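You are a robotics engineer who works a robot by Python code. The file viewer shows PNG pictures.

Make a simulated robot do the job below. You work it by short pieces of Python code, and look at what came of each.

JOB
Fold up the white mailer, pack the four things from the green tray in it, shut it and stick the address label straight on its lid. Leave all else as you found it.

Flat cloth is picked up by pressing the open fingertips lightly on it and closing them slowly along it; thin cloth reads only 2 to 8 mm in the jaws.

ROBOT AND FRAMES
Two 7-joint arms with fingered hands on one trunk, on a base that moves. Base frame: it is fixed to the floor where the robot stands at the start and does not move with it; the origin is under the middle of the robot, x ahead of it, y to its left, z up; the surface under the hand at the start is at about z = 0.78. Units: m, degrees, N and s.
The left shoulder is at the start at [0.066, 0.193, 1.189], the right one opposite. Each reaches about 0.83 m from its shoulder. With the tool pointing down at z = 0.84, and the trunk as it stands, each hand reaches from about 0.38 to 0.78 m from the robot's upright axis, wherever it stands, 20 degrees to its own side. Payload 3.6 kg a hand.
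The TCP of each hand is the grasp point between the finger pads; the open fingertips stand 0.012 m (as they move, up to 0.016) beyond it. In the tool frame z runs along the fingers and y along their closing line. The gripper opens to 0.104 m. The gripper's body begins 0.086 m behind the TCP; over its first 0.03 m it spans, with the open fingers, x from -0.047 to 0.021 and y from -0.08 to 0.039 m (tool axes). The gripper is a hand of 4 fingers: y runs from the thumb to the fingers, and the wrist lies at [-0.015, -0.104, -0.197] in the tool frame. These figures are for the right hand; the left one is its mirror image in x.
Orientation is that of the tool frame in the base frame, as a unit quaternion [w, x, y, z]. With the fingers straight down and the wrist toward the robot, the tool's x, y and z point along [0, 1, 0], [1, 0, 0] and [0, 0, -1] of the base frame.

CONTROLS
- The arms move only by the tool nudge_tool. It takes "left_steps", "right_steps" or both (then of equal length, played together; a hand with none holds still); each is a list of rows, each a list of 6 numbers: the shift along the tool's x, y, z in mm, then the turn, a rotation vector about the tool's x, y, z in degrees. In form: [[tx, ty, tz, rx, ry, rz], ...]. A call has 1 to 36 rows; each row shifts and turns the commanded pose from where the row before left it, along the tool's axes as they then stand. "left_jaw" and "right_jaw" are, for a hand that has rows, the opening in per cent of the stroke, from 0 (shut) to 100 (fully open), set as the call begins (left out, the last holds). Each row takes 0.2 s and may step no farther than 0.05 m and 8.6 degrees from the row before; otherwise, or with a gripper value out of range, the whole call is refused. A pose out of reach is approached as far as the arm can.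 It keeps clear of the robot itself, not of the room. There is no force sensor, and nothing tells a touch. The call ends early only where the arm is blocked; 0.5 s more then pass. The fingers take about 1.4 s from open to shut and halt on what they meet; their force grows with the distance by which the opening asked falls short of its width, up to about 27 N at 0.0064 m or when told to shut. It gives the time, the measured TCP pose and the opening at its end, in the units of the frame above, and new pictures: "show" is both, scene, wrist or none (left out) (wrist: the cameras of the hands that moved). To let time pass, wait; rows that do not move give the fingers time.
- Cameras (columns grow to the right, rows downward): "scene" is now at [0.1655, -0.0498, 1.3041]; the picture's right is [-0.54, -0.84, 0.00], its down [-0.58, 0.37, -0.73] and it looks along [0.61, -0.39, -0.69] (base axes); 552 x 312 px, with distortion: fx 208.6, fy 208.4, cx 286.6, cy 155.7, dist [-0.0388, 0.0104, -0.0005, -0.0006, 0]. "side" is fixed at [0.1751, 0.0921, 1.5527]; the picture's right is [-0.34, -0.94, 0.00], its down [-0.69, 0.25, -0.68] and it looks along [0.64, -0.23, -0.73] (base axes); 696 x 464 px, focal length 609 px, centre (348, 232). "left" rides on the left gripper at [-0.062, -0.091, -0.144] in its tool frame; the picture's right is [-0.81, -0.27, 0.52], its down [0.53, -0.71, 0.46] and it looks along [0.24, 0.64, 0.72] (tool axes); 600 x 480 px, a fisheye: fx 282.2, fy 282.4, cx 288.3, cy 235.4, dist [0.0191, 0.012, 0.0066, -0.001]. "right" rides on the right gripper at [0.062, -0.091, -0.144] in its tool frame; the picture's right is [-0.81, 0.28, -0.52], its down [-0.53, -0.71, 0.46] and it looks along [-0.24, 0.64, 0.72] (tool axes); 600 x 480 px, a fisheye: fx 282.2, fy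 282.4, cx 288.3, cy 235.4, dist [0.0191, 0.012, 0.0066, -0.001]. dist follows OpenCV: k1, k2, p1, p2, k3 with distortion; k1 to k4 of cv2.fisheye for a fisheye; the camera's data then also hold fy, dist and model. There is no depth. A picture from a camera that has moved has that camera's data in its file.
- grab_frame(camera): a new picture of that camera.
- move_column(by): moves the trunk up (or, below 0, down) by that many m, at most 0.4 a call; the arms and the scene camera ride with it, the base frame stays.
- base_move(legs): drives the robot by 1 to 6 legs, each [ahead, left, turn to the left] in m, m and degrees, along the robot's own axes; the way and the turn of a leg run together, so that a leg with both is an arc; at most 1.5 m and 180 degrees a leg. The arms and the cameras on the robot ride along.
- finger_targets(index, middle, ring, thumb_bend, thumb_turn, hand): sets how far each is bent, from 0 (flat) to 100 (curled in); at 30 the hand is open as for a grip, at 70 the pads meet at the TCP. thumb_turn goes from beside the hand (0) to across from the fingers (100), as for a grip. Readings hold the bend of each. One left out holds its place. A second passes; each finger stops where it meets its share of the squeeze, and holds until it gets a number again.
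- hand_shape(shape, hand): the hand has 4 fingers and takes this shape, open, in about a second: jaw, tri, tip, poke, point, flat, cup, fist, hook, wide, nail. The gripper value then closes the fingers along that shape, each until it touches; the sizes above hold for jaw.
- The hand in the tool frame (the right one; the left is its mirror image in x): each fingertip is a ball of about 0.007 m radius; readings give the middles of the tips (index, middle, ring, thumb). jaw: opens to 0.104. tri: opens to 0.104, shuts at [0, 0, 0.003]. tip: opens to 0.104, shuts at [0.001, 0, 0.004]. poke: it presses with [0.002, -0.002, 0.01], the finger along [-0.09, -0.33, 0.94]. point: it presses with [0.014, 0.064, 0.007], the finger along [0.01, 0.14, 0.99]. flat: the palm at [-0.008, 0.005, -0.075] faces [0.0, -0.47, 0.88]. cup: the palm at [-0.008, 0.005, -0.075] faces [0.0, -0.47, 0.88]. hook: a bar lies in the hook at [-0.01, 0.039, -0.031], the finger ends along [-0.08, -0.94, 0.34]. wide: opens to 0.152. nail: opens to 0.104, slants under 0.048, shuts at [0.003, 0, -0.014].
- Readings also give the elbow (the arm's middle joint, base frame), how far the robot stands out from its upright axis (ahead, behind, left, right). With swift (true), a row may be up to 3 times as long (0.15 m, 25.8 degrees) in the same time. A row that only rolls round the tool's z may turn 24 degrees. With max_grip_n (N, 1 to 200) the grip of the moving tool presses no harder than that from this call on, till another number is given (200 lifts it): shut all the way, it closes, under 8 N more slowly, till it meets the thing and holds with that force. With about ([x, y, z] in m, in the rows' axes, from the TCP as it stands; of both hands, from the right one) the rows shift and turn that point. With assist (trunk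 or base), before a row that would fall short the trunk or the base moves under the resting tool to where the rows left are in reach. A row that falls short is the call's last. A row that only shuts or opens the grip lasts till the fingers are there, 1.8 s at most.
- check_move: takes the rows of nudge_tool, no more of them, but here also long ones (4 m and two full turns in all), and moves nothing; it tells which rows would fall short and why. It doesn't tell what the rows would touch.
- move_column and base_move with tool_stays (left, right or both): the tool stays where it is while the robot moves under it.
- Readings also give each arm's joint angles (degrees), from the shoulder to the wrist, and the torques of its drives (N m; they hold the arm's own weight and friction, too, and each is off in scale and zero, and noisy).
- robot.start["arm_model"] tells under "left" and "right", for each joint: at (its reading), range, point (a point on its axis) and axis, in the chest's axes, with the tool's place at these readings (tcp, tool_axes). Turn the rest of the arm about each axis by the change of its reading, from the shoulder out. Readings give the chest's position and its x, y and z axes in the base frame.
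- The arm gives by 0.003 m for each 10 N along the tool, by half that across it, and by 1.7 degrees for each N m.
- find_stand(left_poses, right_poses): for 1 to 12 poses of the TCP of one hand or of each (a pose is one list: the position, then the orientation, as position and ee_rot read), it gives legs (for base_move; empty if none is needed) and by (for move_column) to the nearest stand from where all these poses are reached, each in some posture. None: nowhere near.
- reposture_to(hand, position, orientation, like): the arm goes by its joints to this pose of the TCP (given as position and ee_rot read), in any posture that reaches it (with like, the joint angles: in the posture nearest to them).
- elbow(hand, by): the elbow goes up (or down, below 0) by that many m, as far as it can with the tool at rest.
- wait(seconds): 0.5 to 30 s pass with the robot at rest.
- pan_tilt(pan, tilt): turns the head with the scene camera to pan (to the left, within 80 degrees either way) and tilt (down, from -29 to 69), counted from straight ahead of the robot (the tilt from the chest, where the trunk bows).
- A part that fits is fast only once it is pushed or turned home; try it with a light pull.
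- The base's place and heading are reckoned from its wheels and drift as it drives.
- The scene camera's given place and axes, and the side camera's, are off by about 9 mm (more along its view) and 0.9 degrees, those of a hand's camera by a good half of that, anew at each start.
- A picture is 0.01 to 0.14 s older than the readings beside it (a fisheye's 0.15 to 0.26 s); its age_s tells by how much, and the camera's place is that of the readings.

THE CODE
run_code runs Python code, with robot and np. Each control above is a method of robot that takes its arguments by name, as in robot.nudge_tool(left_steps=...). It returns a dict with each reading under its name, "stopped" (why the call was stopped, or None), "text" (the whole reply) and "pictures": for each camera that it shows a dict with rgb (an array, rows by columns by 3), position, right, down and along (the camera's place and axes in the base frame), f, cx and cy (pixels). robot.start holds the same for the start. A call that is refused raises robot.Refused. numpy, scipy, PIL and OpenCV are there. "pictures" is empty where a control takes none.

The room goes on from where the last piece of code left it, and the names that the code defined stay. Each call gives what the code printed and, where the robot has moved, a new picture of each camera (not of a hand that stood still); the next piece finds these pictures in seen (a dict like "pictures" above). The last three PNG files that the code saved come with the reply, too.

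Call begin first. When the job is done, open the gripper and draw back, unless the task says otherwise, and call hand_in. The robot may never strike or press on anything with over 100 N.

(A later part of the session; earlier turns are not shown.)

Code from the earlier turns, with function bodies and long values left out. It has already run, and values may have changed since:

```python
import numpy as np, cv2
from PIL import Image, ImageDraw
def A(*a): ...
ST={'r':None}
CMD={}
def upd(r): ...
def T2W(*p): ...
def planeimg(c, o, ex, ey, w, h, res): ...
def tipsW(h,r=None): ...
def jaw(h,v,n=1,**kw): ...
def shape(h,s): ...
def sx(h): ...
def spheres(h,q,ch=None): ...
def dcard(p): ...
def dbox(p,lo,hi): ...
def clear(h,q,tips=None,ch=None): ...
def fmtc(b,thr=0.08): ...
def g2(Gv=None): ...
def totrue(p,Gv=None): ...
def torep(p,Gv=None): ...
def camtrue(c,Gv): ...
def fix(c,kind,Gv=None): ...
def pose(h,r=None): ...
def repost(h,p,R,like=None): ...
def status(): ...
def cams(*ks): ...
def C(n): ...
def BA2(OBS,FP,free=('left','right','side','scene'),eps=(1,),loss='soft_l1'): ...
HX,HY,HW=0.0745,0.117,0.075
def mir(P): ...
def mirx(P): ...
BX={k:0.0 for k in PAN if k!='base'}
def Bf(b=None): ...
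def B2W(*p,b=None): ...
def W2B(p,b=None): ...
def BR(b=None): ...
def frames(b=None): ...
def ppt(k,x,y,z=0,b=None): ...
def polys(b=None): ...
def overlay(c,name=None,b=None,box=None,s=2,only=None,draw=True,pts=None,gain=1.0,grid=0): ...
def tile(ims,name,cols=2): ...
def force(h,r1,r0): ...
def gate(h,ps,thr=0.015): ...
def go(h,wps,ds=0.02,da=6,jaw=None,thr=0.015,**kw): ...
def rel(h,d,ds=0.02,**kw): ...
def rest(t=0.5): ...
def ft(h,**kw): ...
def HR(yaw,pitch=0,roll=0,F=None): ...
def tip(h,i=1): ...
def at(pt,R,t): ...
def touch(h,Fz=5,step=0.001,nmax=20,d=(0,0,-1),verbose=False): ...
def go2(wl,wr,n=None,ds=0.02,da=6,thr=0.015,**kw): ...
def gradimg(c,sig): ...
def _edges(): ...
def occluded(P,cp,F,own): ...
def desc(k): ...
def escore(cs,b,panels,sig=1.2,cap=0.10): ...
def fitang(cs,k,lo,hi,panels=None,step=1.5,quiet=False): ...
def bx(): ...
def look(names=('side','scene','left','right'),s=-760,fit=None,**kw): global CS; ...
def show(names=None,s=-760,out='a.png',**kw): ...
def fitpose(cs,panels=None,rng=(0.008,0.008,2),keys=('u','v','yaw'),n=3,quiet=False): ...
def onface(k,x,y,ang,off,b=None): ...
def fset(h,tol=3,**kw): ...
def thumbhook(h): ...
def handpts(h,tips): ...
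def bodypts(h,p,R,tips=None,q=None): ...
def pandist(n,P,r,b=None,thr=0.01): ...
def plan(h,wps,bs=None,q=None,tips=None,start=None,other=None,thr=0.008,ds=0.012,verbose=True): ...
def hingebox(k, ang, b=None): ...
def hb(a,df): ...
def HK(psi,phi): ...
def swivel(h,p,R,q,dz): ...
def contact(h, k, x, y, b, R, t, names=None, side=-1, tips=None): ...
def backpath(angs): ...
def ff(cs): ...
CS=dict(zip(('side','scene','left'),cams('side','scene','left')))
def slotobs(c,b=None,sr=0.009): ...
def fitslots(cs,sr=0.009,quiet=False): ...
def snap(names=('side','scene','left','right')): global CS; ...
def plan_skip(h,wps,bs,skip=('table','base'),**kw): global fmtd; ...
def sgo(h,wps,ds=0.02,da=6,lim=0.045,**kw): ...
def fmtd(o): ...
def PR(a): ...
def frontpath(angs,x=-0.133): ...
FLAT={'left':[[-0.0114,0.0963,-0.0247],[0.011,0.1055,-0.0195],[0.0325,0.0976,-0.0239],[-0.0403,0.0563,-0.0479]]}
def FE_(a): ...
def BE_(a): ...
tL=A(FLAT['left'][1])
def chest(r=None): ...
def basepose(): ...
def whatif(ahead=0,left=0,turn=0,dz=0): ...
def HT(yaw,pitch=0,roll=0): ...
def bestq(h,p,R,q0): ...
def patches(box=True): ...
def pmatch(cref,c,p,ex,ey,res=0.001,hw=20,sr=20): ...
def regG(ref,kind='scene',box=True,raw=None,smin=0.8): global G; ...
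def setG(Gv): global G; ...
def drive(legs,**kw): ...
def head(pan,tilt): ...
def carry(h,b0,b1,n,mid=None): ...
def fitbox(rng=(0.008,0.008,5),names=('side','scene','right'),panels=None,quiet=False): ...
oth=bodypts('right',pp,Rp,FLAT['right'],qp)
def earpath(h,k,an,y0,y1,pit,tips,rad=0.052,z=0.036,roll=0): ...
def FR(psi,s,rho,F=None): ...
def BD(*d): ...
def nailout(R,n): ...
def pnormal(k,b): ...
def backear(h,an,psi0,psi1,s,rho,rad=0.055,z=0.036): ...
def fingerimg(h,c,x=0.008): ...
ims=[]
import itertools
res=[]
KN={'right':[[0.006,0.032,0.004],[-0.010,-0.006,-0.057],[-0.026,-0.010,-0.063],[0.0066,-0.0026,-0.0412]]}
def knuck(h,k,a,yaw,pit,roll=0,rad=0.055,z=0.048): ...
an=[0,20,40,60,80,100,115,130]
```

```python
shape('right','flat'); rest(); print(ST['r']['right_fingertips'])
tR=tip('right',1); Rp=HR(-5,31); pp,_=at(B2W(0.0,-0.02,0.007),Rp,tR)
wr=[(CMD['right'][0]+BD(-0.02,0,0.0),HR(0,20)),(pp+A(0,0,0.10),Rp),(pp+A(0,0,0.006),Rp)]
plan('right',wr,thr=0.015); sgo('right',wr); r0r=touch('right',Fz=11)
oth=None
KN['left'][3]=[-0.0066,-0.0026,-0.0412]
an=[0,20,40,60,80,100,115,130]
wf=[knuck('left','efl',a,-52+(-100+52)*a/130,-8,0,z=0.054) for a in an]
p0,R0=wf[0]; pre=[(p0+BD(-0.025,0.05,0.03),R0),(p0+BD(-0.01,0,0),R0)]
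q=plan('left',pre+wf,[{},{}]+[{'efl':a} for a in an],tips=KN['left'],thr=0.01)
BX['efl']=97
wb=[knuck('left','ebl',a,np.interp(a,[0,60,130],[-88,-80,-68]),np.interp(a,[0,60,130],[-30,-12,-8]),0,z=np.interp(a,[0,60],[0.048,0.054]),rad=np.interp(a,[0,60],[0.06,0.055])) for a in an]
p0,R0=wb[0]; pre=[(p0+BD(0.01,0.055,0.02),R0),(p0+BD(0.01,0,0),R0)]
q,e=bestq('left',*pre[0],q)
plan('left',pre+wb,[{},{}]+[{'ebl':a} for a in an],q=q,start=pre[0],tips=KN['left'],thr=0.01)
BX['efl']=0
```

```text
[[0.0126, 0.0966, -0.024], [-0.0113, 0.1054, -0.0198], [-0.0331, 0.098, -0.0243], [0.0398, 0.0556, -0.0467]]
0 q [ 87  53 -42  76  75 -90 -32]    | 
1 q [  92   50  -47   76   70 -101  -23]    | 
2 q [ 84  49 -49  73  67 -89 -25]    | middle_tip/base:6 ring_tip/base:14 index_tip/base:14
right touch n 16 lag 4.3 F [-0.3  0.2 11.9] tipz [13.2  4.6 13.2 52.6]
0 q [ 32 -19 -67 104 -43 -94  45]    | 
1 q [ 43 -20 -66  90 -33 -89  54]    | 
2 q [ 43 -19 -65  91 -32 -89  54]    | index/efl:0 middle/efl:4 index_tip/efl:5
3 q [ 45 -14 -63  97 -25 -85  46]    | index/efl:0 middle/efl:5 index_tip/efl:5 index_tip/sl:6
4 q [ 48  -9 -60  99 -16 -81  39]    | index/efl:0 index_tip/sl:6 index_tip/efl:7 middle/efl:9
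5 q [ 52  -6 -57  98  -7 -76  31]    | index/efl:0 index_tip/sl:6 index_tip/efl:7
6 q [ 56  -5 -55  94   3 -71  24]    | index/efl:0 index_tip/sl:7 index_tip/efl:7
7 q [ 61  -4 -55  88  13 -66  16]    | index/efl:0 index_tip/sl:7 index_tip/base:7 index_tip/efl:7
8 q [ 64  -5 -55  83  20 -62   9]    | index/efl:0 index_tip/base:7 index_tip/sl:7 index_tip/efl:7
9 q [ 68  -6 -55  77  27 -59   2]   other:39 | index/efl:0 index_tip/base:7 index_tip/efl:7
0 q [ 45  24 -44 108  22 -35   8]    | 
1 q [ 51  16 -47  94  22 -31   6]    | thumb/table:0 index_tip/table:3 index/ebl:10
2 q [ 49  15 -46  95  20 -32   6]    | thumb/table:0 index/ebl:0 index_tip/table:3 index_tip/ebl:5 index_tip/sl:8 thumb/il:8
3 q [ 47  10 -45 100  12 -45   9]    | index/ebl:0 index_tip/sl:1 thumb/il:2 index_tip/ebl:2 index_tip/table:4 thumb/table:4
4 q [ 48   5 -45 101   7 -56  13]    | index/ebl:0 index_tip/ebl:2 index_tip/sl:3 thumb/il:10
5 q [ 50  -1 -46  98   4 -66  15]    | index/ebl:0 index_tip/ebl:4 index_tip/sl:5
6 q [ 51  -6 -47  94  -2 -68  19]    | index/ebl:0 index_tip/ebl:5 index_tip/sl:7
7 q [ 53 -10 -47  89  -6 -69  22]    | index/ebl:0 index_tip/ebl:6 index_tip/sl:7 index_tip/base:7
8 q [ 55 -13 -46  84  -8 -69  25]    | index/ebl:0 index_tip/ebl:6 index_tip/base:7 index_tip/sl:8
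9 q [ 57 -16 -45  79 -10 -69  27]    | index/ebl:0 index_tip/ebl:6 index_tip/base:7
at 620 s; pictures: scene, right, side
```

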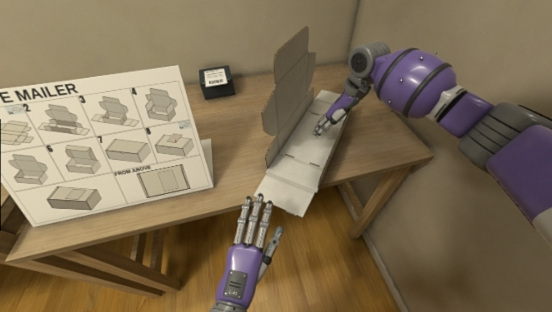

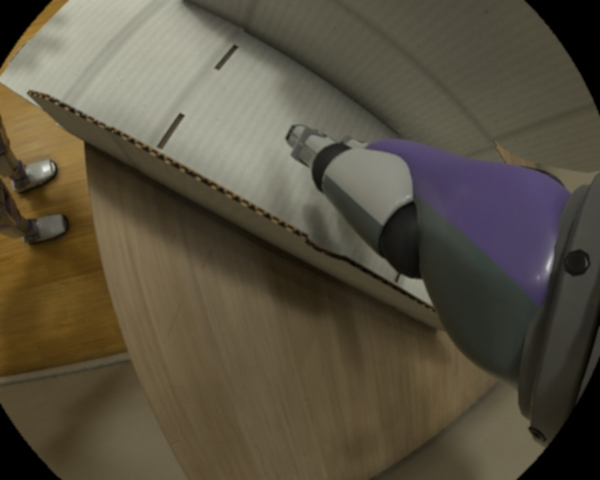

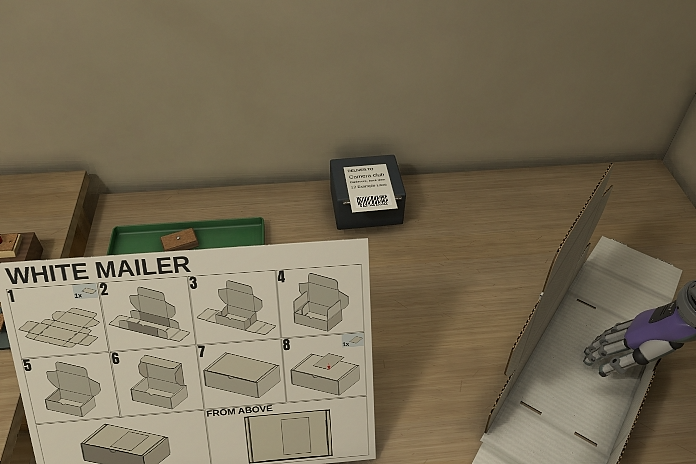

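```python
go('left',[at(T2W(0.37,-0.10,0.90),HT(-27,-42),tL)])
shape('left','poke'); fset('left',index=50); KN['left']=ST['r']['left_fingertips']
cs=snap(); fitslots(cs); fitang([CS['side'],CS['scene']],'f',80,100); fitang(cs,'b',80,100)
an=[0,20,40,60,80,100,115,130]
wf=[knuck('left','efl',a,-60+(-100+60)*a/130,-8,0,z=0.054) for a in an]
p0,R0=wf[0]; pre=[(p0+BD(-0.025,0.05,0.04),R0),(p0+BD(-0.008,0,0),R0)]
q=plan('left',pre,thr=0.012)
go('left',pre[:1]); upd(robot.elbow(hand='left',by=0.04)); status()
plan('left',pre[1:]+wf,[{}]+[{'efl':a} for a in an],thr=0.01)
go('left',pre[1:],ds=0.012); r0l=rest()
cs=snap(); show(pts=tipsW('left'),only=['base','f','efl','sl','tl','il','ebl'])
```

```text
left [51.0, 93.0, 95.0, 100.0, 100.0] [[-5, 33, 4], [9, -5, -47], [25, -7, -54], [-6, -3, -41]]
slots 6 u 0.5716 v -0.2725 yaw 49.01 rms 0.7
f 89.0 peaks [(89, 324), (100, 264)] median 285
b 88.0 peaks [(88, 760), (95, 664)] median 589
0 q [ 39 -14 -69 110 -31 -96  43]    | 
1 q [ 43 -16 -64  96 -28 -85  46]    | middle/efl:2 index/efl:8 ring/efl:9
left T [ 0.2975 -0.201   0.8327] q [  65   -8  -85  110   -8 -105   70] el [0.194 0.111 0.914] err [ 1.  -1.3 -2.3] [-0.1 -0.2 -0.3] w 0.0425 
right T [ 0.5081 -0.3498  0.821 ] q [ 82  49 -48  73  68 -86 -26] el [ 0.241 -0.423  1.041] err [1.2 0.7 4.7] [ 1.2 -1.9  0.2] w 0.0961 
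0 q [ 66  -9 -83  96  -7 -93  70]    | middle/efl:2 index/efl:8 ring/efl:9
1 q [ 66  -8 -82  96  -6 -92  70]    | middle/efl:-4 index/efl:0 index_tip/efl:4
2 q [ 68  -2 -81 100  -1 -87  65]    | middle/efl:-3 index/efl:0 index_tip/efl:5 index_tip/sl:6
3 q [ 71   2 -80 101   4 -80  59]    | index/efl:0 middle/efl:1 index_tip/efl:6 index_tip/sl:6
4 q [ 74   5 -78  99  11 -72  53]    | index/efl:0 middle/efl:6 index_tip/sl:7 index_tip/efl:7
5 q [ 77   6 -78  95  18 -65  46]    | index/efl:0 index_tip/sl:7 index_tip/efl:7
6 q [ 80   5 -78  89  26 -58  37]    | index/efl:0 index_tip/sl:7 index_tip/efl:8 index_tip/base:8
7 q [ 83   4 -79  83  32 -53  30]    | index/efl:0 index_tip/base:7 index_tip/sl:8 index_tip/efl:8
8 q [ 85   2 -79  78  39 -48  23]   other:39 | index/efl:0 index_tip/base:7 index_tip/efl:7
at 630 s; pictures: scene, left, side, a.png
```

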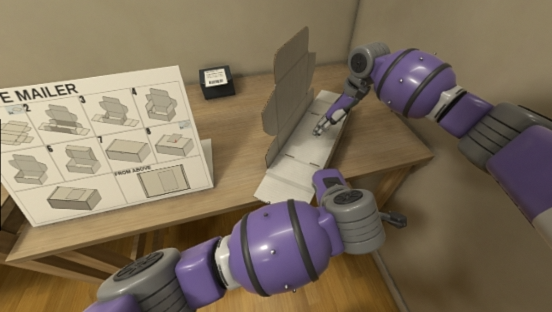

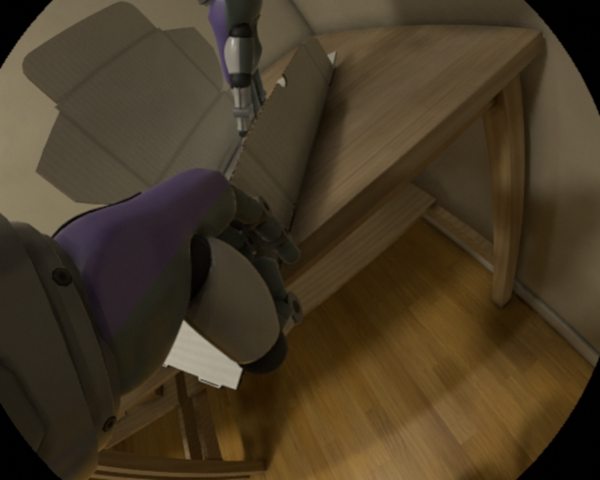

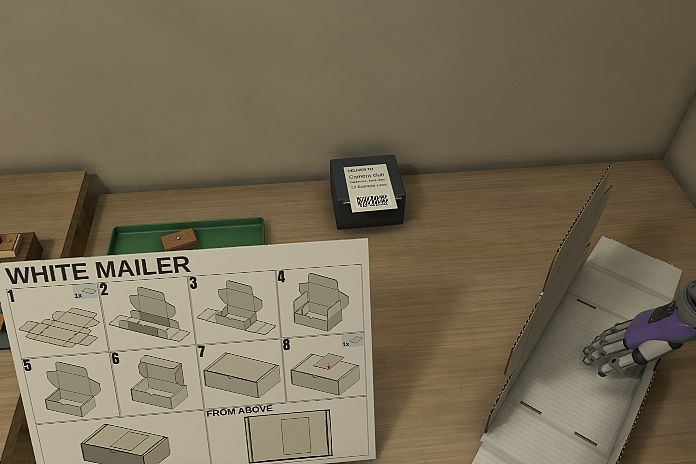

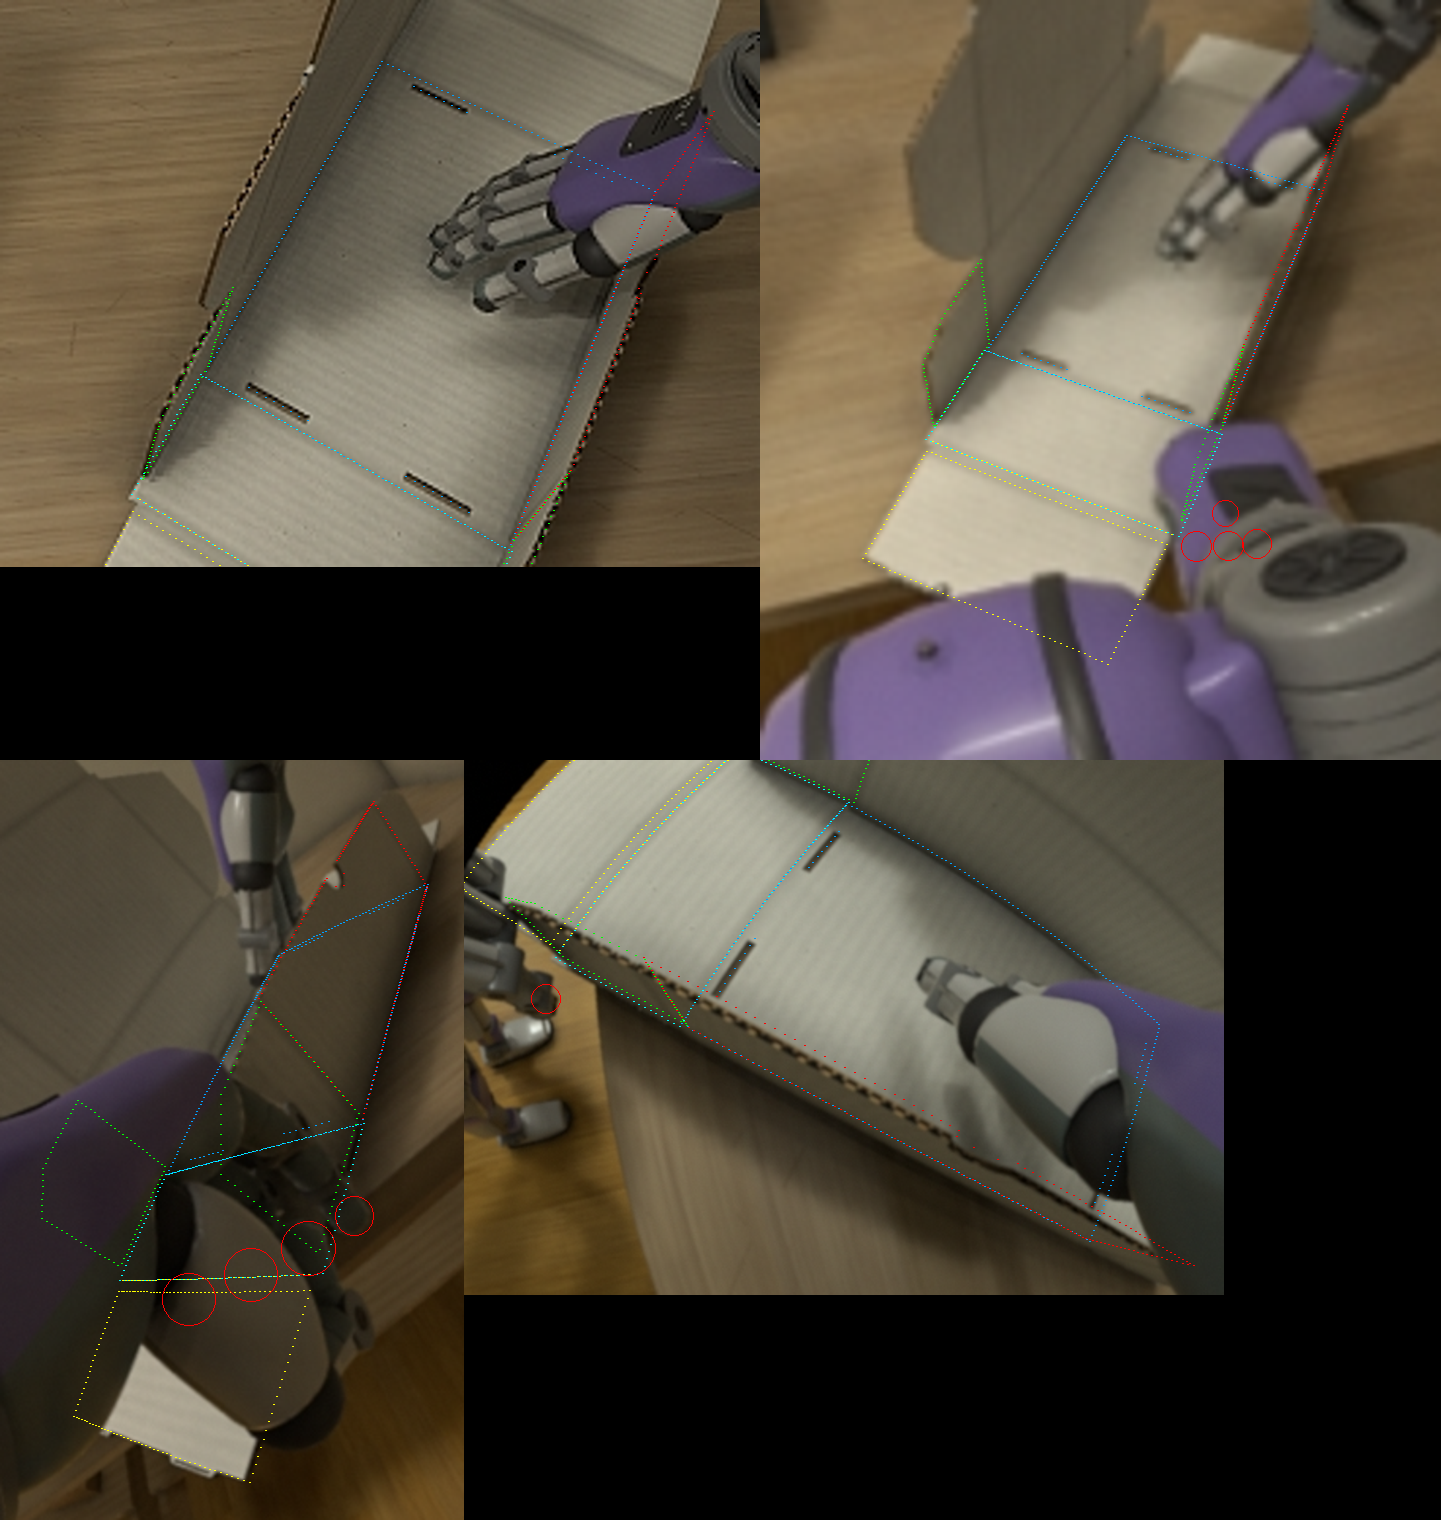

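```python
an=[0,10,20,30,40,50,60,70,80,90,100,110,120,130]
wf=[knuck('left','efl',a,-56+(-100+56)*a/130,-8,0,z=0.056,rad=np.interp(a,[0,60],[0.051,0.055])) for a in an]
go('left',wf[:7],ds=0.006,da=3); r=rest(); print('FL',force('left',r,r0l).round(1),'FR',force('right',r,r0r).round(1))
BX['efl']=55
cs=snap(); fitslots(cs); fitang([CS['side'],CS['right']],'f',80,110,panels=['f']); fitang([CS['side'],CS['right'],CS['scene']],'efl',20,80); status()
show(pts=tipsW('left'),only=['base','f','efl','sl','tl','il','ebl'])
```

```text
FL [-2.5 -0.4  0. ] FR [ 2.6  1.5 10.1]
slots 3 u 0.5722 v -0.2728 yaw 49.18 rms 0.5
f 79.5 peaks [(80, 141), (92, 132), (101, 85)] median 85
efl 61.5 peaks [(60, 72), (36, 57), (20, 56)] median 49
left T [ 0.4052 -0.1754  0.7982] q [ 80   5 -86  99  13 -73  62] el [0.253 0.18  0.964] err [ 1.  -0.5  0.3] [ 0.2 -0.2 -0.1] w 0.0417 table:0.080(palm)
right T [ 0.5097 -0.349   0.8214] q [ 81  49 -48  73  68 -86 -26] el [ 0.241 -0.423  1.041] err [2.8 1.5 5.1] [ 1.2 -2.1  0.1] w 0.0961
at 633 s; pictures: scene, left, side, a.png
```

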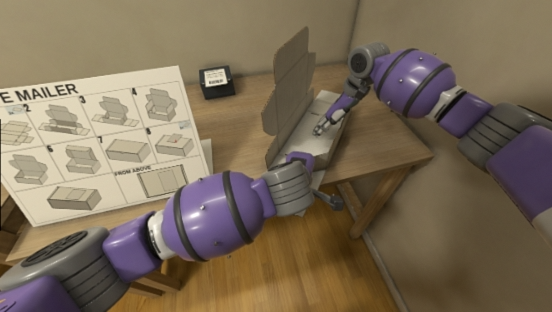

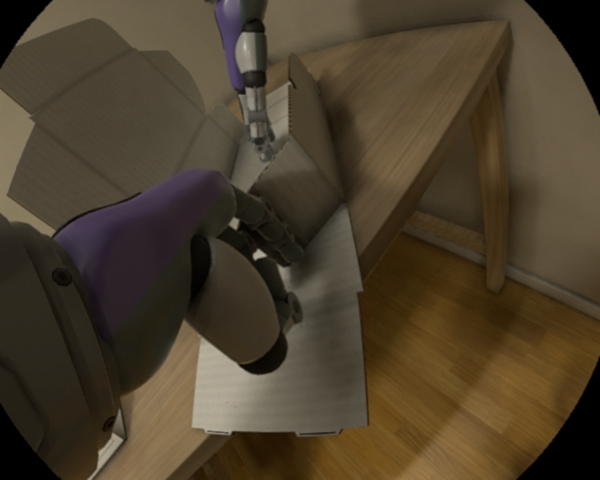

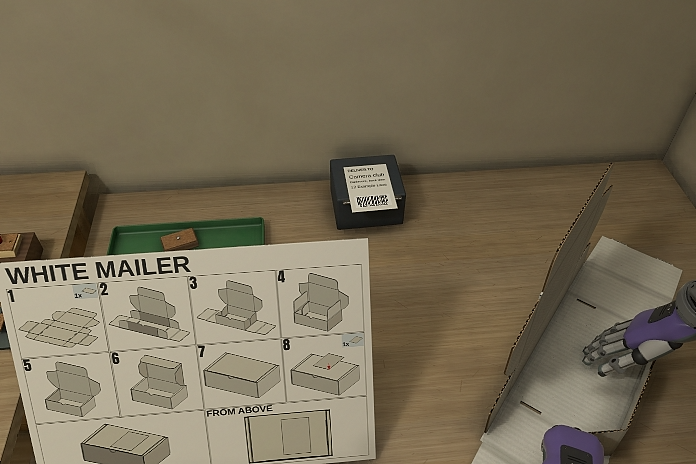

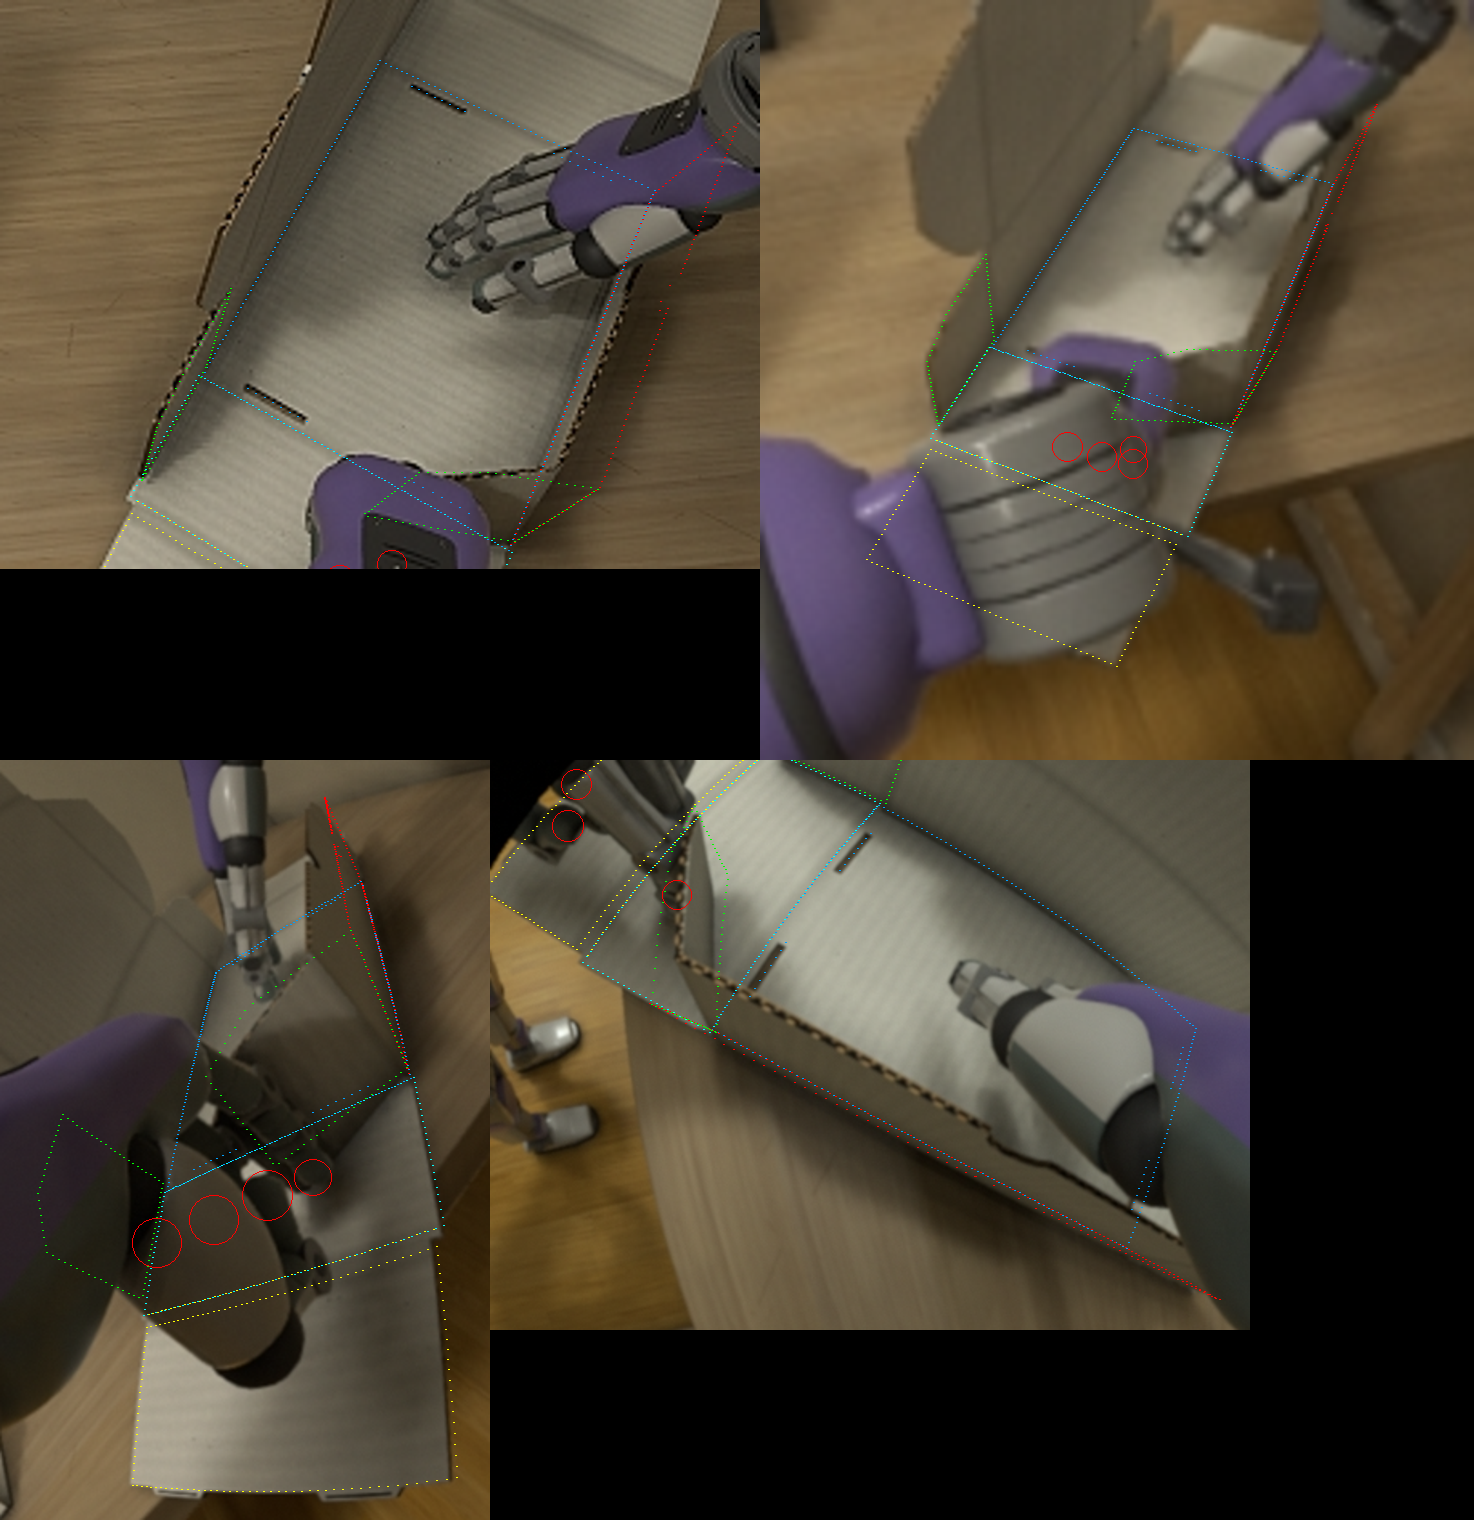

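```python
BX['f']=91
go('left',wf[7:],ds=0.006,da=3); r=rest(); print('FL',force('left',r,r0l).round(1),'FR',force('right',r,r0r).round(1))
cs=snap(); fitang([CS['side'],CS['right'],CS['left']],'f',85,100,panels=['f']); fitang([CS['side'],CS['right'],CS['left']],'efl',100,150)
show(pts=tipsW('left'),only=['base','f','efl','ebl'],out='b.png',s=-600)
go('left',wf[8:13][::-1]+[(wf[8][0]+BD(0,0.045,0.03),None)],ds=0.012,da=5); rest()
cs=snap(); fitslots(cs); fitang([CS['side'],CS['right'],CS['left']],'f',85,100,panels=['f']); fitang([CS['side'],CS['right'],CS['left']],'efl',70,120)
show(pts=tipsW('left'),only=['base','f','efl','ebl'],s=-600)
```

```text
FL [  3.3  -7.2 -12.1] FR [ 2.8  1.5 10.1]
f 84.5 peaks [(85, 198), (96, 125)] median 113
efl 116.5 peaks [(116, 88), (126, 85), (136, 70)] median 71
slots 3 u 0.5722 v -0.2730 yaw 49.22 rms 0.5
f 85.0 peaks [(85, 260), (94, 159)] median 150
efl 86.5 peaks [(86, 126), (103, 63), (109, 62)] median 66
at 640 s; pictures: scene, left, side, b.png, a.png
```

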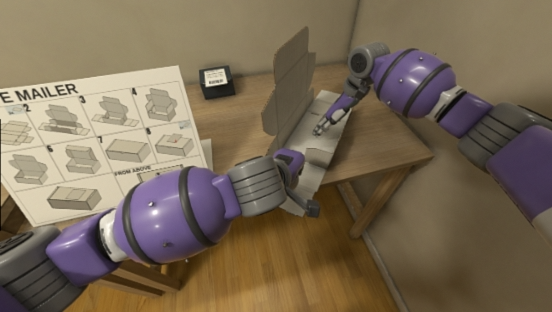

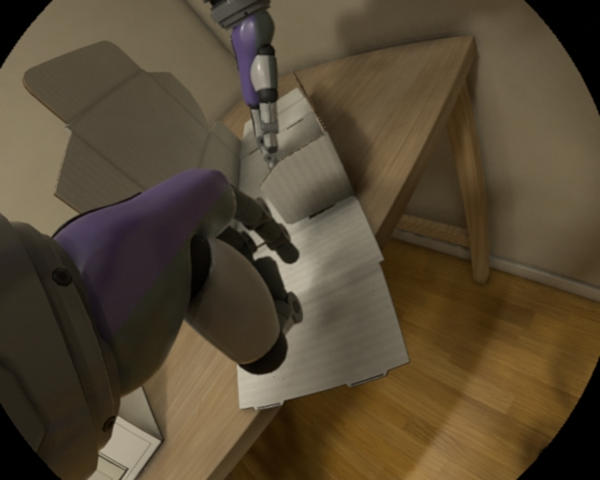

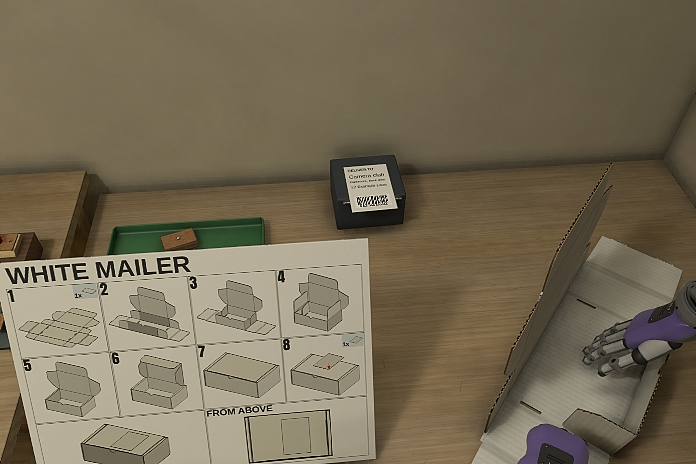

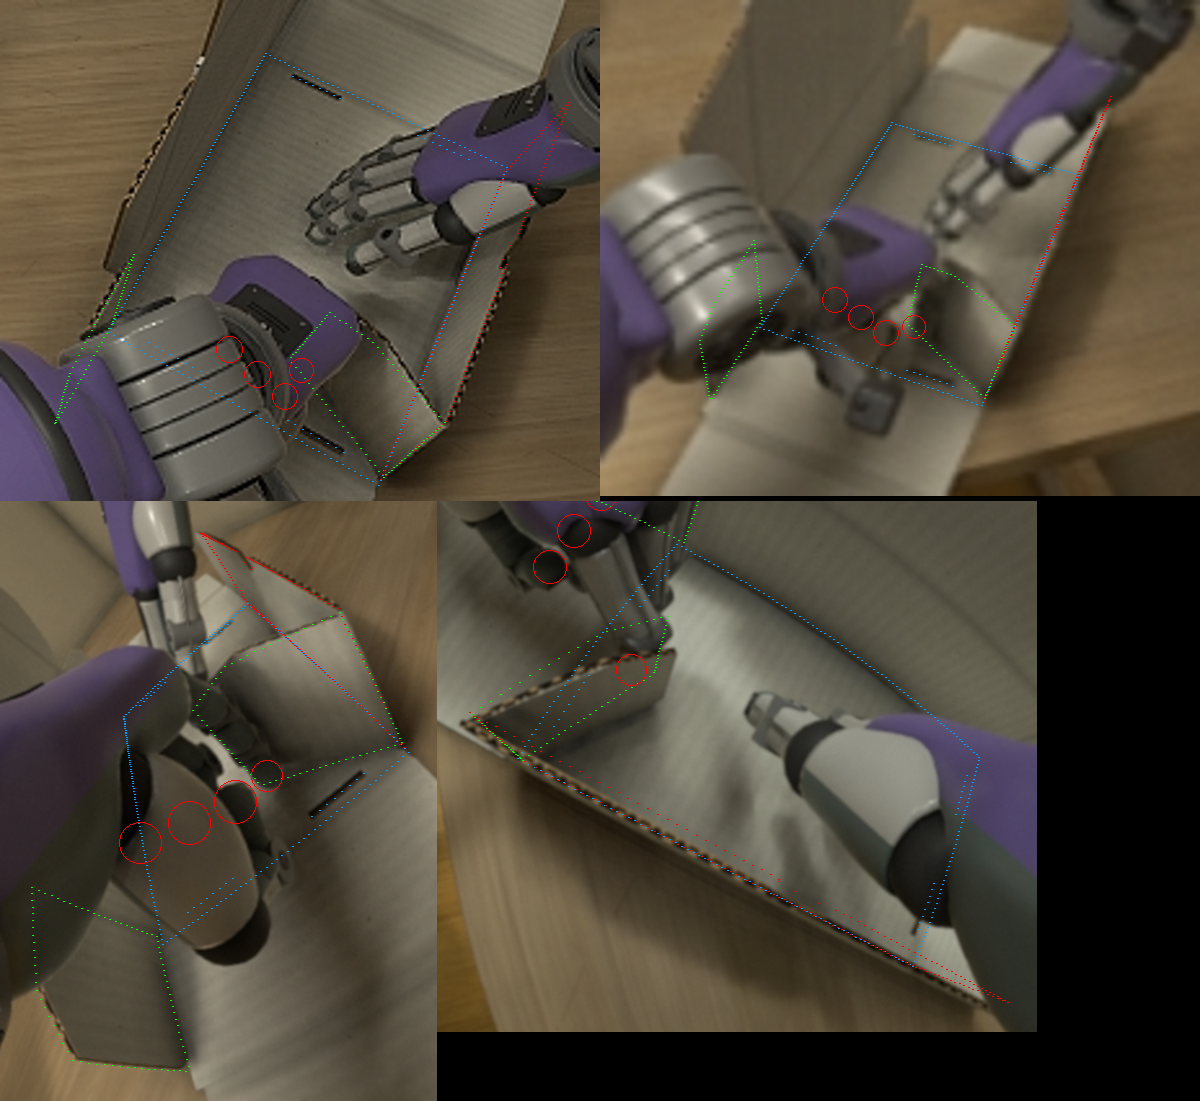

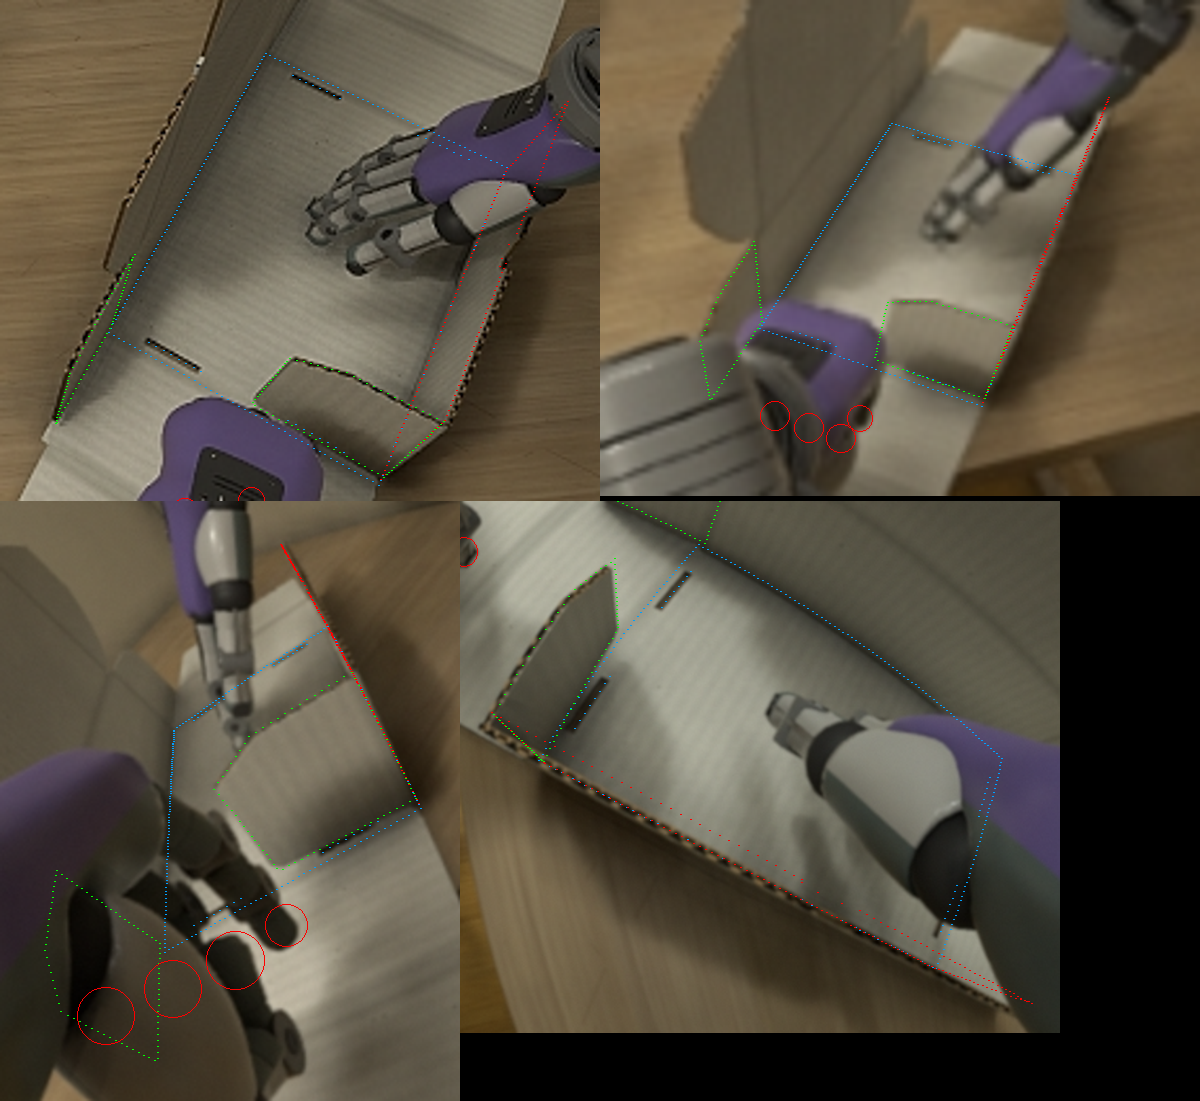

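```python
BX['b']=88.5
an=[0,10,20,30,40,50,60,70,80,90,100,110,120,128]
wb=[knuck('left','ebl',a,np.interp(a,[0,60,130],[-88,-80,-68]),np.interp(a,[0,60,130],[-25,-12,-8]),0,z=np.interp(a,[0,60],[0.053,0.055]),rad=np.interp(a,[0,60,90,130],[0.058,0.052,0.052,0.059])) for a in an]
p0,R0=wb[0]; pre=[(CMD['left'][0]+BD(0.02,0.05,0.01),HR(-85,-18)),(p0+BD(0.012,0.055,0.025),R0),(p0+BD(0.01,0,0),R0)]
plan('left',pre+wb,[{},{},{}]+[{'ebl':a} for a in an],thr=0.012)
```

```text
0 q [ 79  26 -86 124   6 -66  61]    | 
1 q [ 79  38 -84 110   5 -35  58]    | 
2 q [ 80  28 -85  96   6 -31  58]    | index/ebl:10
3 q [ 80  27 -85  97   5 -33  58]    | index/ebl:0 index_tip/ebl:5 index_tip/sl:11
4 q [ 80  26 -85  99   6 -38  58]    | index/ebl:0 index_tip/ebl:3 index_tip/sl:5 thumb/il:10
5 q [ 81  24 -86 100   8 -43  58]    | index/ebl:0 index_tip/ebl:3 index_tip/sl:5
6 q [ 82  22 -86 100  10 -47  58]    | index/ebl:0 index_tip/ebl:3 index_tip/sl:6
7 q [ 82  20 -86 100  12 -51  58]    | index/ebl:1 index_tip/ebl:3 index_tip/sl:6
8 q [ 83  18 -86  99  14 -55  58]    | index/ebl:1 index_tip/ebl:4 index_tip/sl:7
9 q [ 84  15 -86  98  16 -58  58]    | index/ebl:1 index_tip/ebl:5 index_tip/sl:7
10 q [ 84  13 -86  96  16 -60  60]    | index/ebl:1 index_tip/ebl:5 index_tip/sl:7
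11 q [ 84  10 -85  94  15 -62  61]    | index/ebl:1 index_tip/ebl:5 index_tip/sl:8
12 q [ 84   8 -85  92  15 -64  61]    | index/ebl:1 index_tip/ebl:6 index_tip/sl:8 index_tip/base:12
13 q [ 84   5 -85  89  15 -65  62]    | index/ebl:1 index_tip/ebl:6 index_tip/sl:8 index_tip/base:8
14 q [ 85   3 -84  86  16 -66  63]    | index/ebl:1 index_tip/ebl:6 index_tip/base:8 index_tip/sl:9
15 q [ 85   0 -84  83  16 -67  63]    | index/ebl:1 index_tip/ebl:6 index_tip/base:8 middle/ebl:10
16 q [ 85  -2 -83  80  16 -67  63]    | index/ebl:1 index_tip/ebl:6 index_tip/base:8 ring/ebl:8 middle/ebl:8 thumb_tip/efl:11
at 640 s; pictures: none, as the robot has not moved
```

```python
go('left',pre[:2]); go('left',pre[2:],ds=0.01); r0l=rest(); status()
cs=snap(); show(pts=tipsW('left'),only=['base','b','ebl','wl'],s=-600,out='b.png')
go('left',wb[:7],ds=0.006,da=3); r=rest(); print('FL',force('left',r,r0l).round(1),'FR',force('right',r,r0r).round(1))
BX['ebl']=55
cs=snap(); fitslots(cs); fitang(cs,'b',80,105,panels=['b','lid','flap','wl','wr']); fitang(cs,'ebl',20,80); status()
show(pts=tipsW('left'),only=['base','b','ebl','wl'],s=-600)
```

```text
left T [ 0.4932 -0.0677  0.7835] q [ 80  27 -85  96   6 -31  57] el [0.225 0.301 0.98 ] err [ 1.8 -1.6 -0.9] [-0.1  0.  -0.2] w 0.0429 card:0.058(palm) table:0.059(palm)
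right T [ 0.51   -0.3484  0.8216] q [ 82  49 -48  73  68 -86 -26] el [ 0.241 -0.423  1.041] err [3.2 2.1 5.3] [ 1.4 -2.1  0.2] w 0.0961 
FL [-1.7  2.9  0.4] FR [3.6 2.4 9.9]
slots 4 u 0.5717 v -0.2723 yaw 49.00 rms 0.5
b 91.0 peaks [(90, 581), (104, 204)] median 246
ebl 56.0 peaks [(56, 106), (65, 93), (41, 64)] median 62
left T [ 0.456  -0.1245  0.7932] q [ 84  15 -86  98  16 -58  58] el [0.252 0.237 0.983] err [-0.1 -1.1 -1.4] [-0.  -0.2 -0.4] w 0.0434 table:0.074(palm)
right T [ 0.51   -0.3485  0.8213] q [ 82  49 -48  73  68 -86 -26] el [ 0.241 -0.423  1.041] err [3.1 2.  5. ] [ 1.2 -2.1  0.1] w 0.0961
at 650 s; pictures: scene, left, side, b.png, a.png
```

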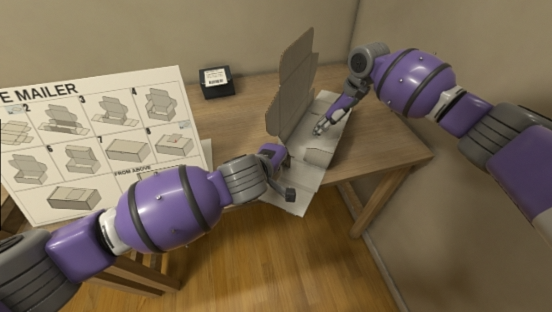

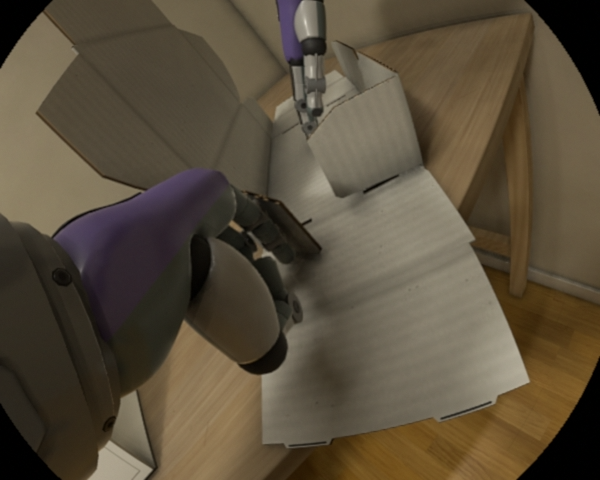

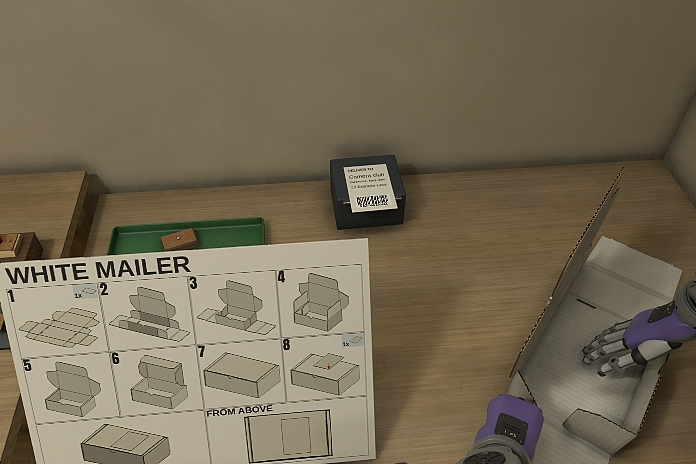

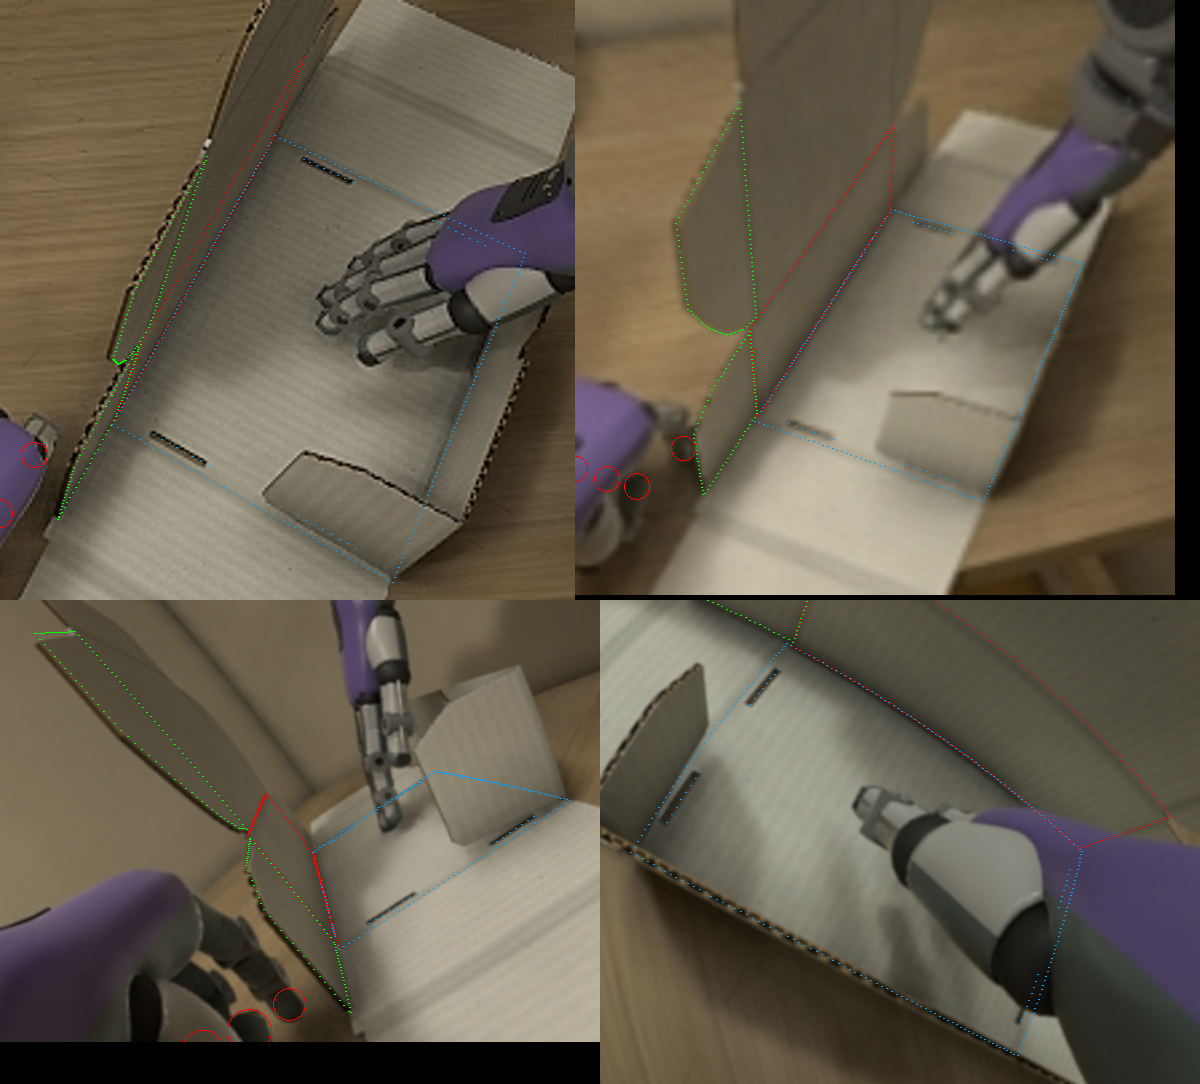

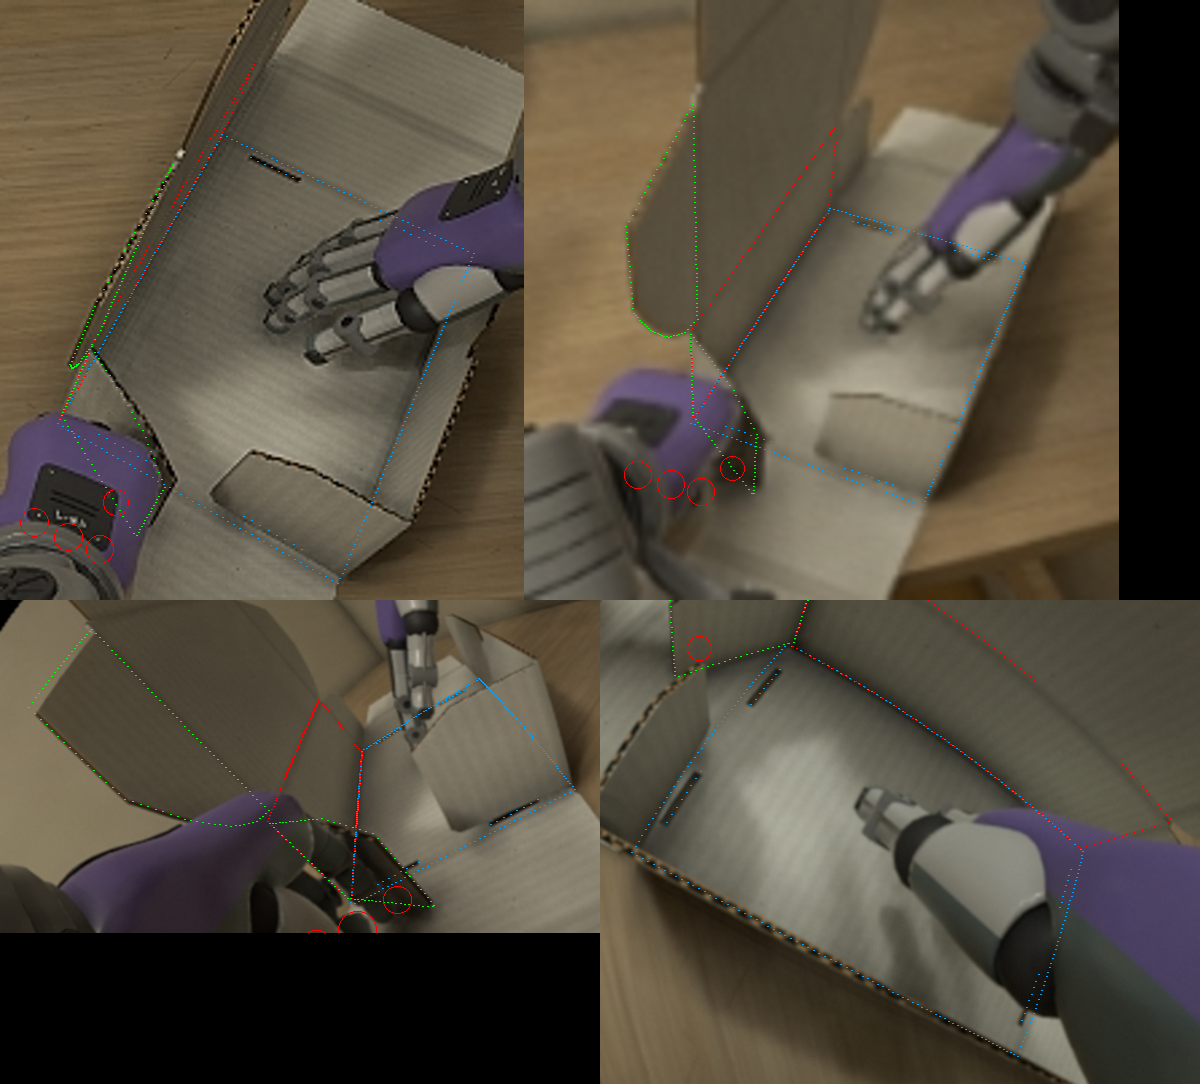

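```python
def wbp(a): return knuck('left','ebl',a,np.interp(a,[0,60,130],[-88,-80,-68]),np.interp(a,[0,60,130],[-25,-12,-8]),0,z=0.055,rad=np.interp(a,[0,60,90,130],[0.058,0.052,0.052,0.058]))
BX['b']=91
W={a:wbp(a) for a in (70,80,90,100,110,120,128)}
for seq in ((70,80,90,100),(110,),(120,),(128,)):
    go('left',[W[a] for a in seq],ds=0.005,da=3); r=rest()
    BX['ebl']=seq[-1]; cs=snap(); fitang(cs,'b',78,100,panels=['lid','flap','wl','wr']); fitang([CS['side'],CS['right'],CS['left']],'ebl',seq[-1]-15,seq[-1]+10)
    if BX['b']<85: break
show(pts=tipsW('left'),only=['base','b','ebl','wl'],s=-600,out='b.png')
go('left',[W[a] for a in (110,100,90,80) if a<=seq[-1]]+[(W[80][0]+BD(-0.01,0.05,0.02),None)],ds=0.012,da=5); rest()
cs=snap(); fitslots(cs); fitang(cs,'b',78,100,panels=['lid','flap','wl','wr']); fitang(cs,'ebl',70,120); fitang(cs,'efl',70,120)
show(pts=tipsW('left'),only=['base','b','ebl','wl','efl','f'],s=-600)
```

```text
b 91.5 peaks [(92, 507)] median 170
ebl 94.0 peaks [(94, 81), (104, 53), (85, 48)] median 51
b 91.5 peaks [(93, 398)] median 164
ebl 100.0 peaks [(100, 66), (119, 29)] median 46
b 91.0 peaks [(90, 431)] median 167
ebl 113.5 peaks [(114, 59)] median 32
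b 89.0 peaks [(88, 379), (96, 269)] median 188
ebl 121.5 peaks [(122, 43), (130, 23)] median 23
slots 4 u 0.5720 v -0.2724 yaw 49.09 rms 1.1
b 87.5 peaks [(87, 424), (96, 286)] median 215
ebl 80.0 peaks [(79, 120), (94, 75)] median 72
efl 87.5 peaks [(88, 135)] median 94
at 660 s; pictures: scene, left, side, b.png, a.png
```

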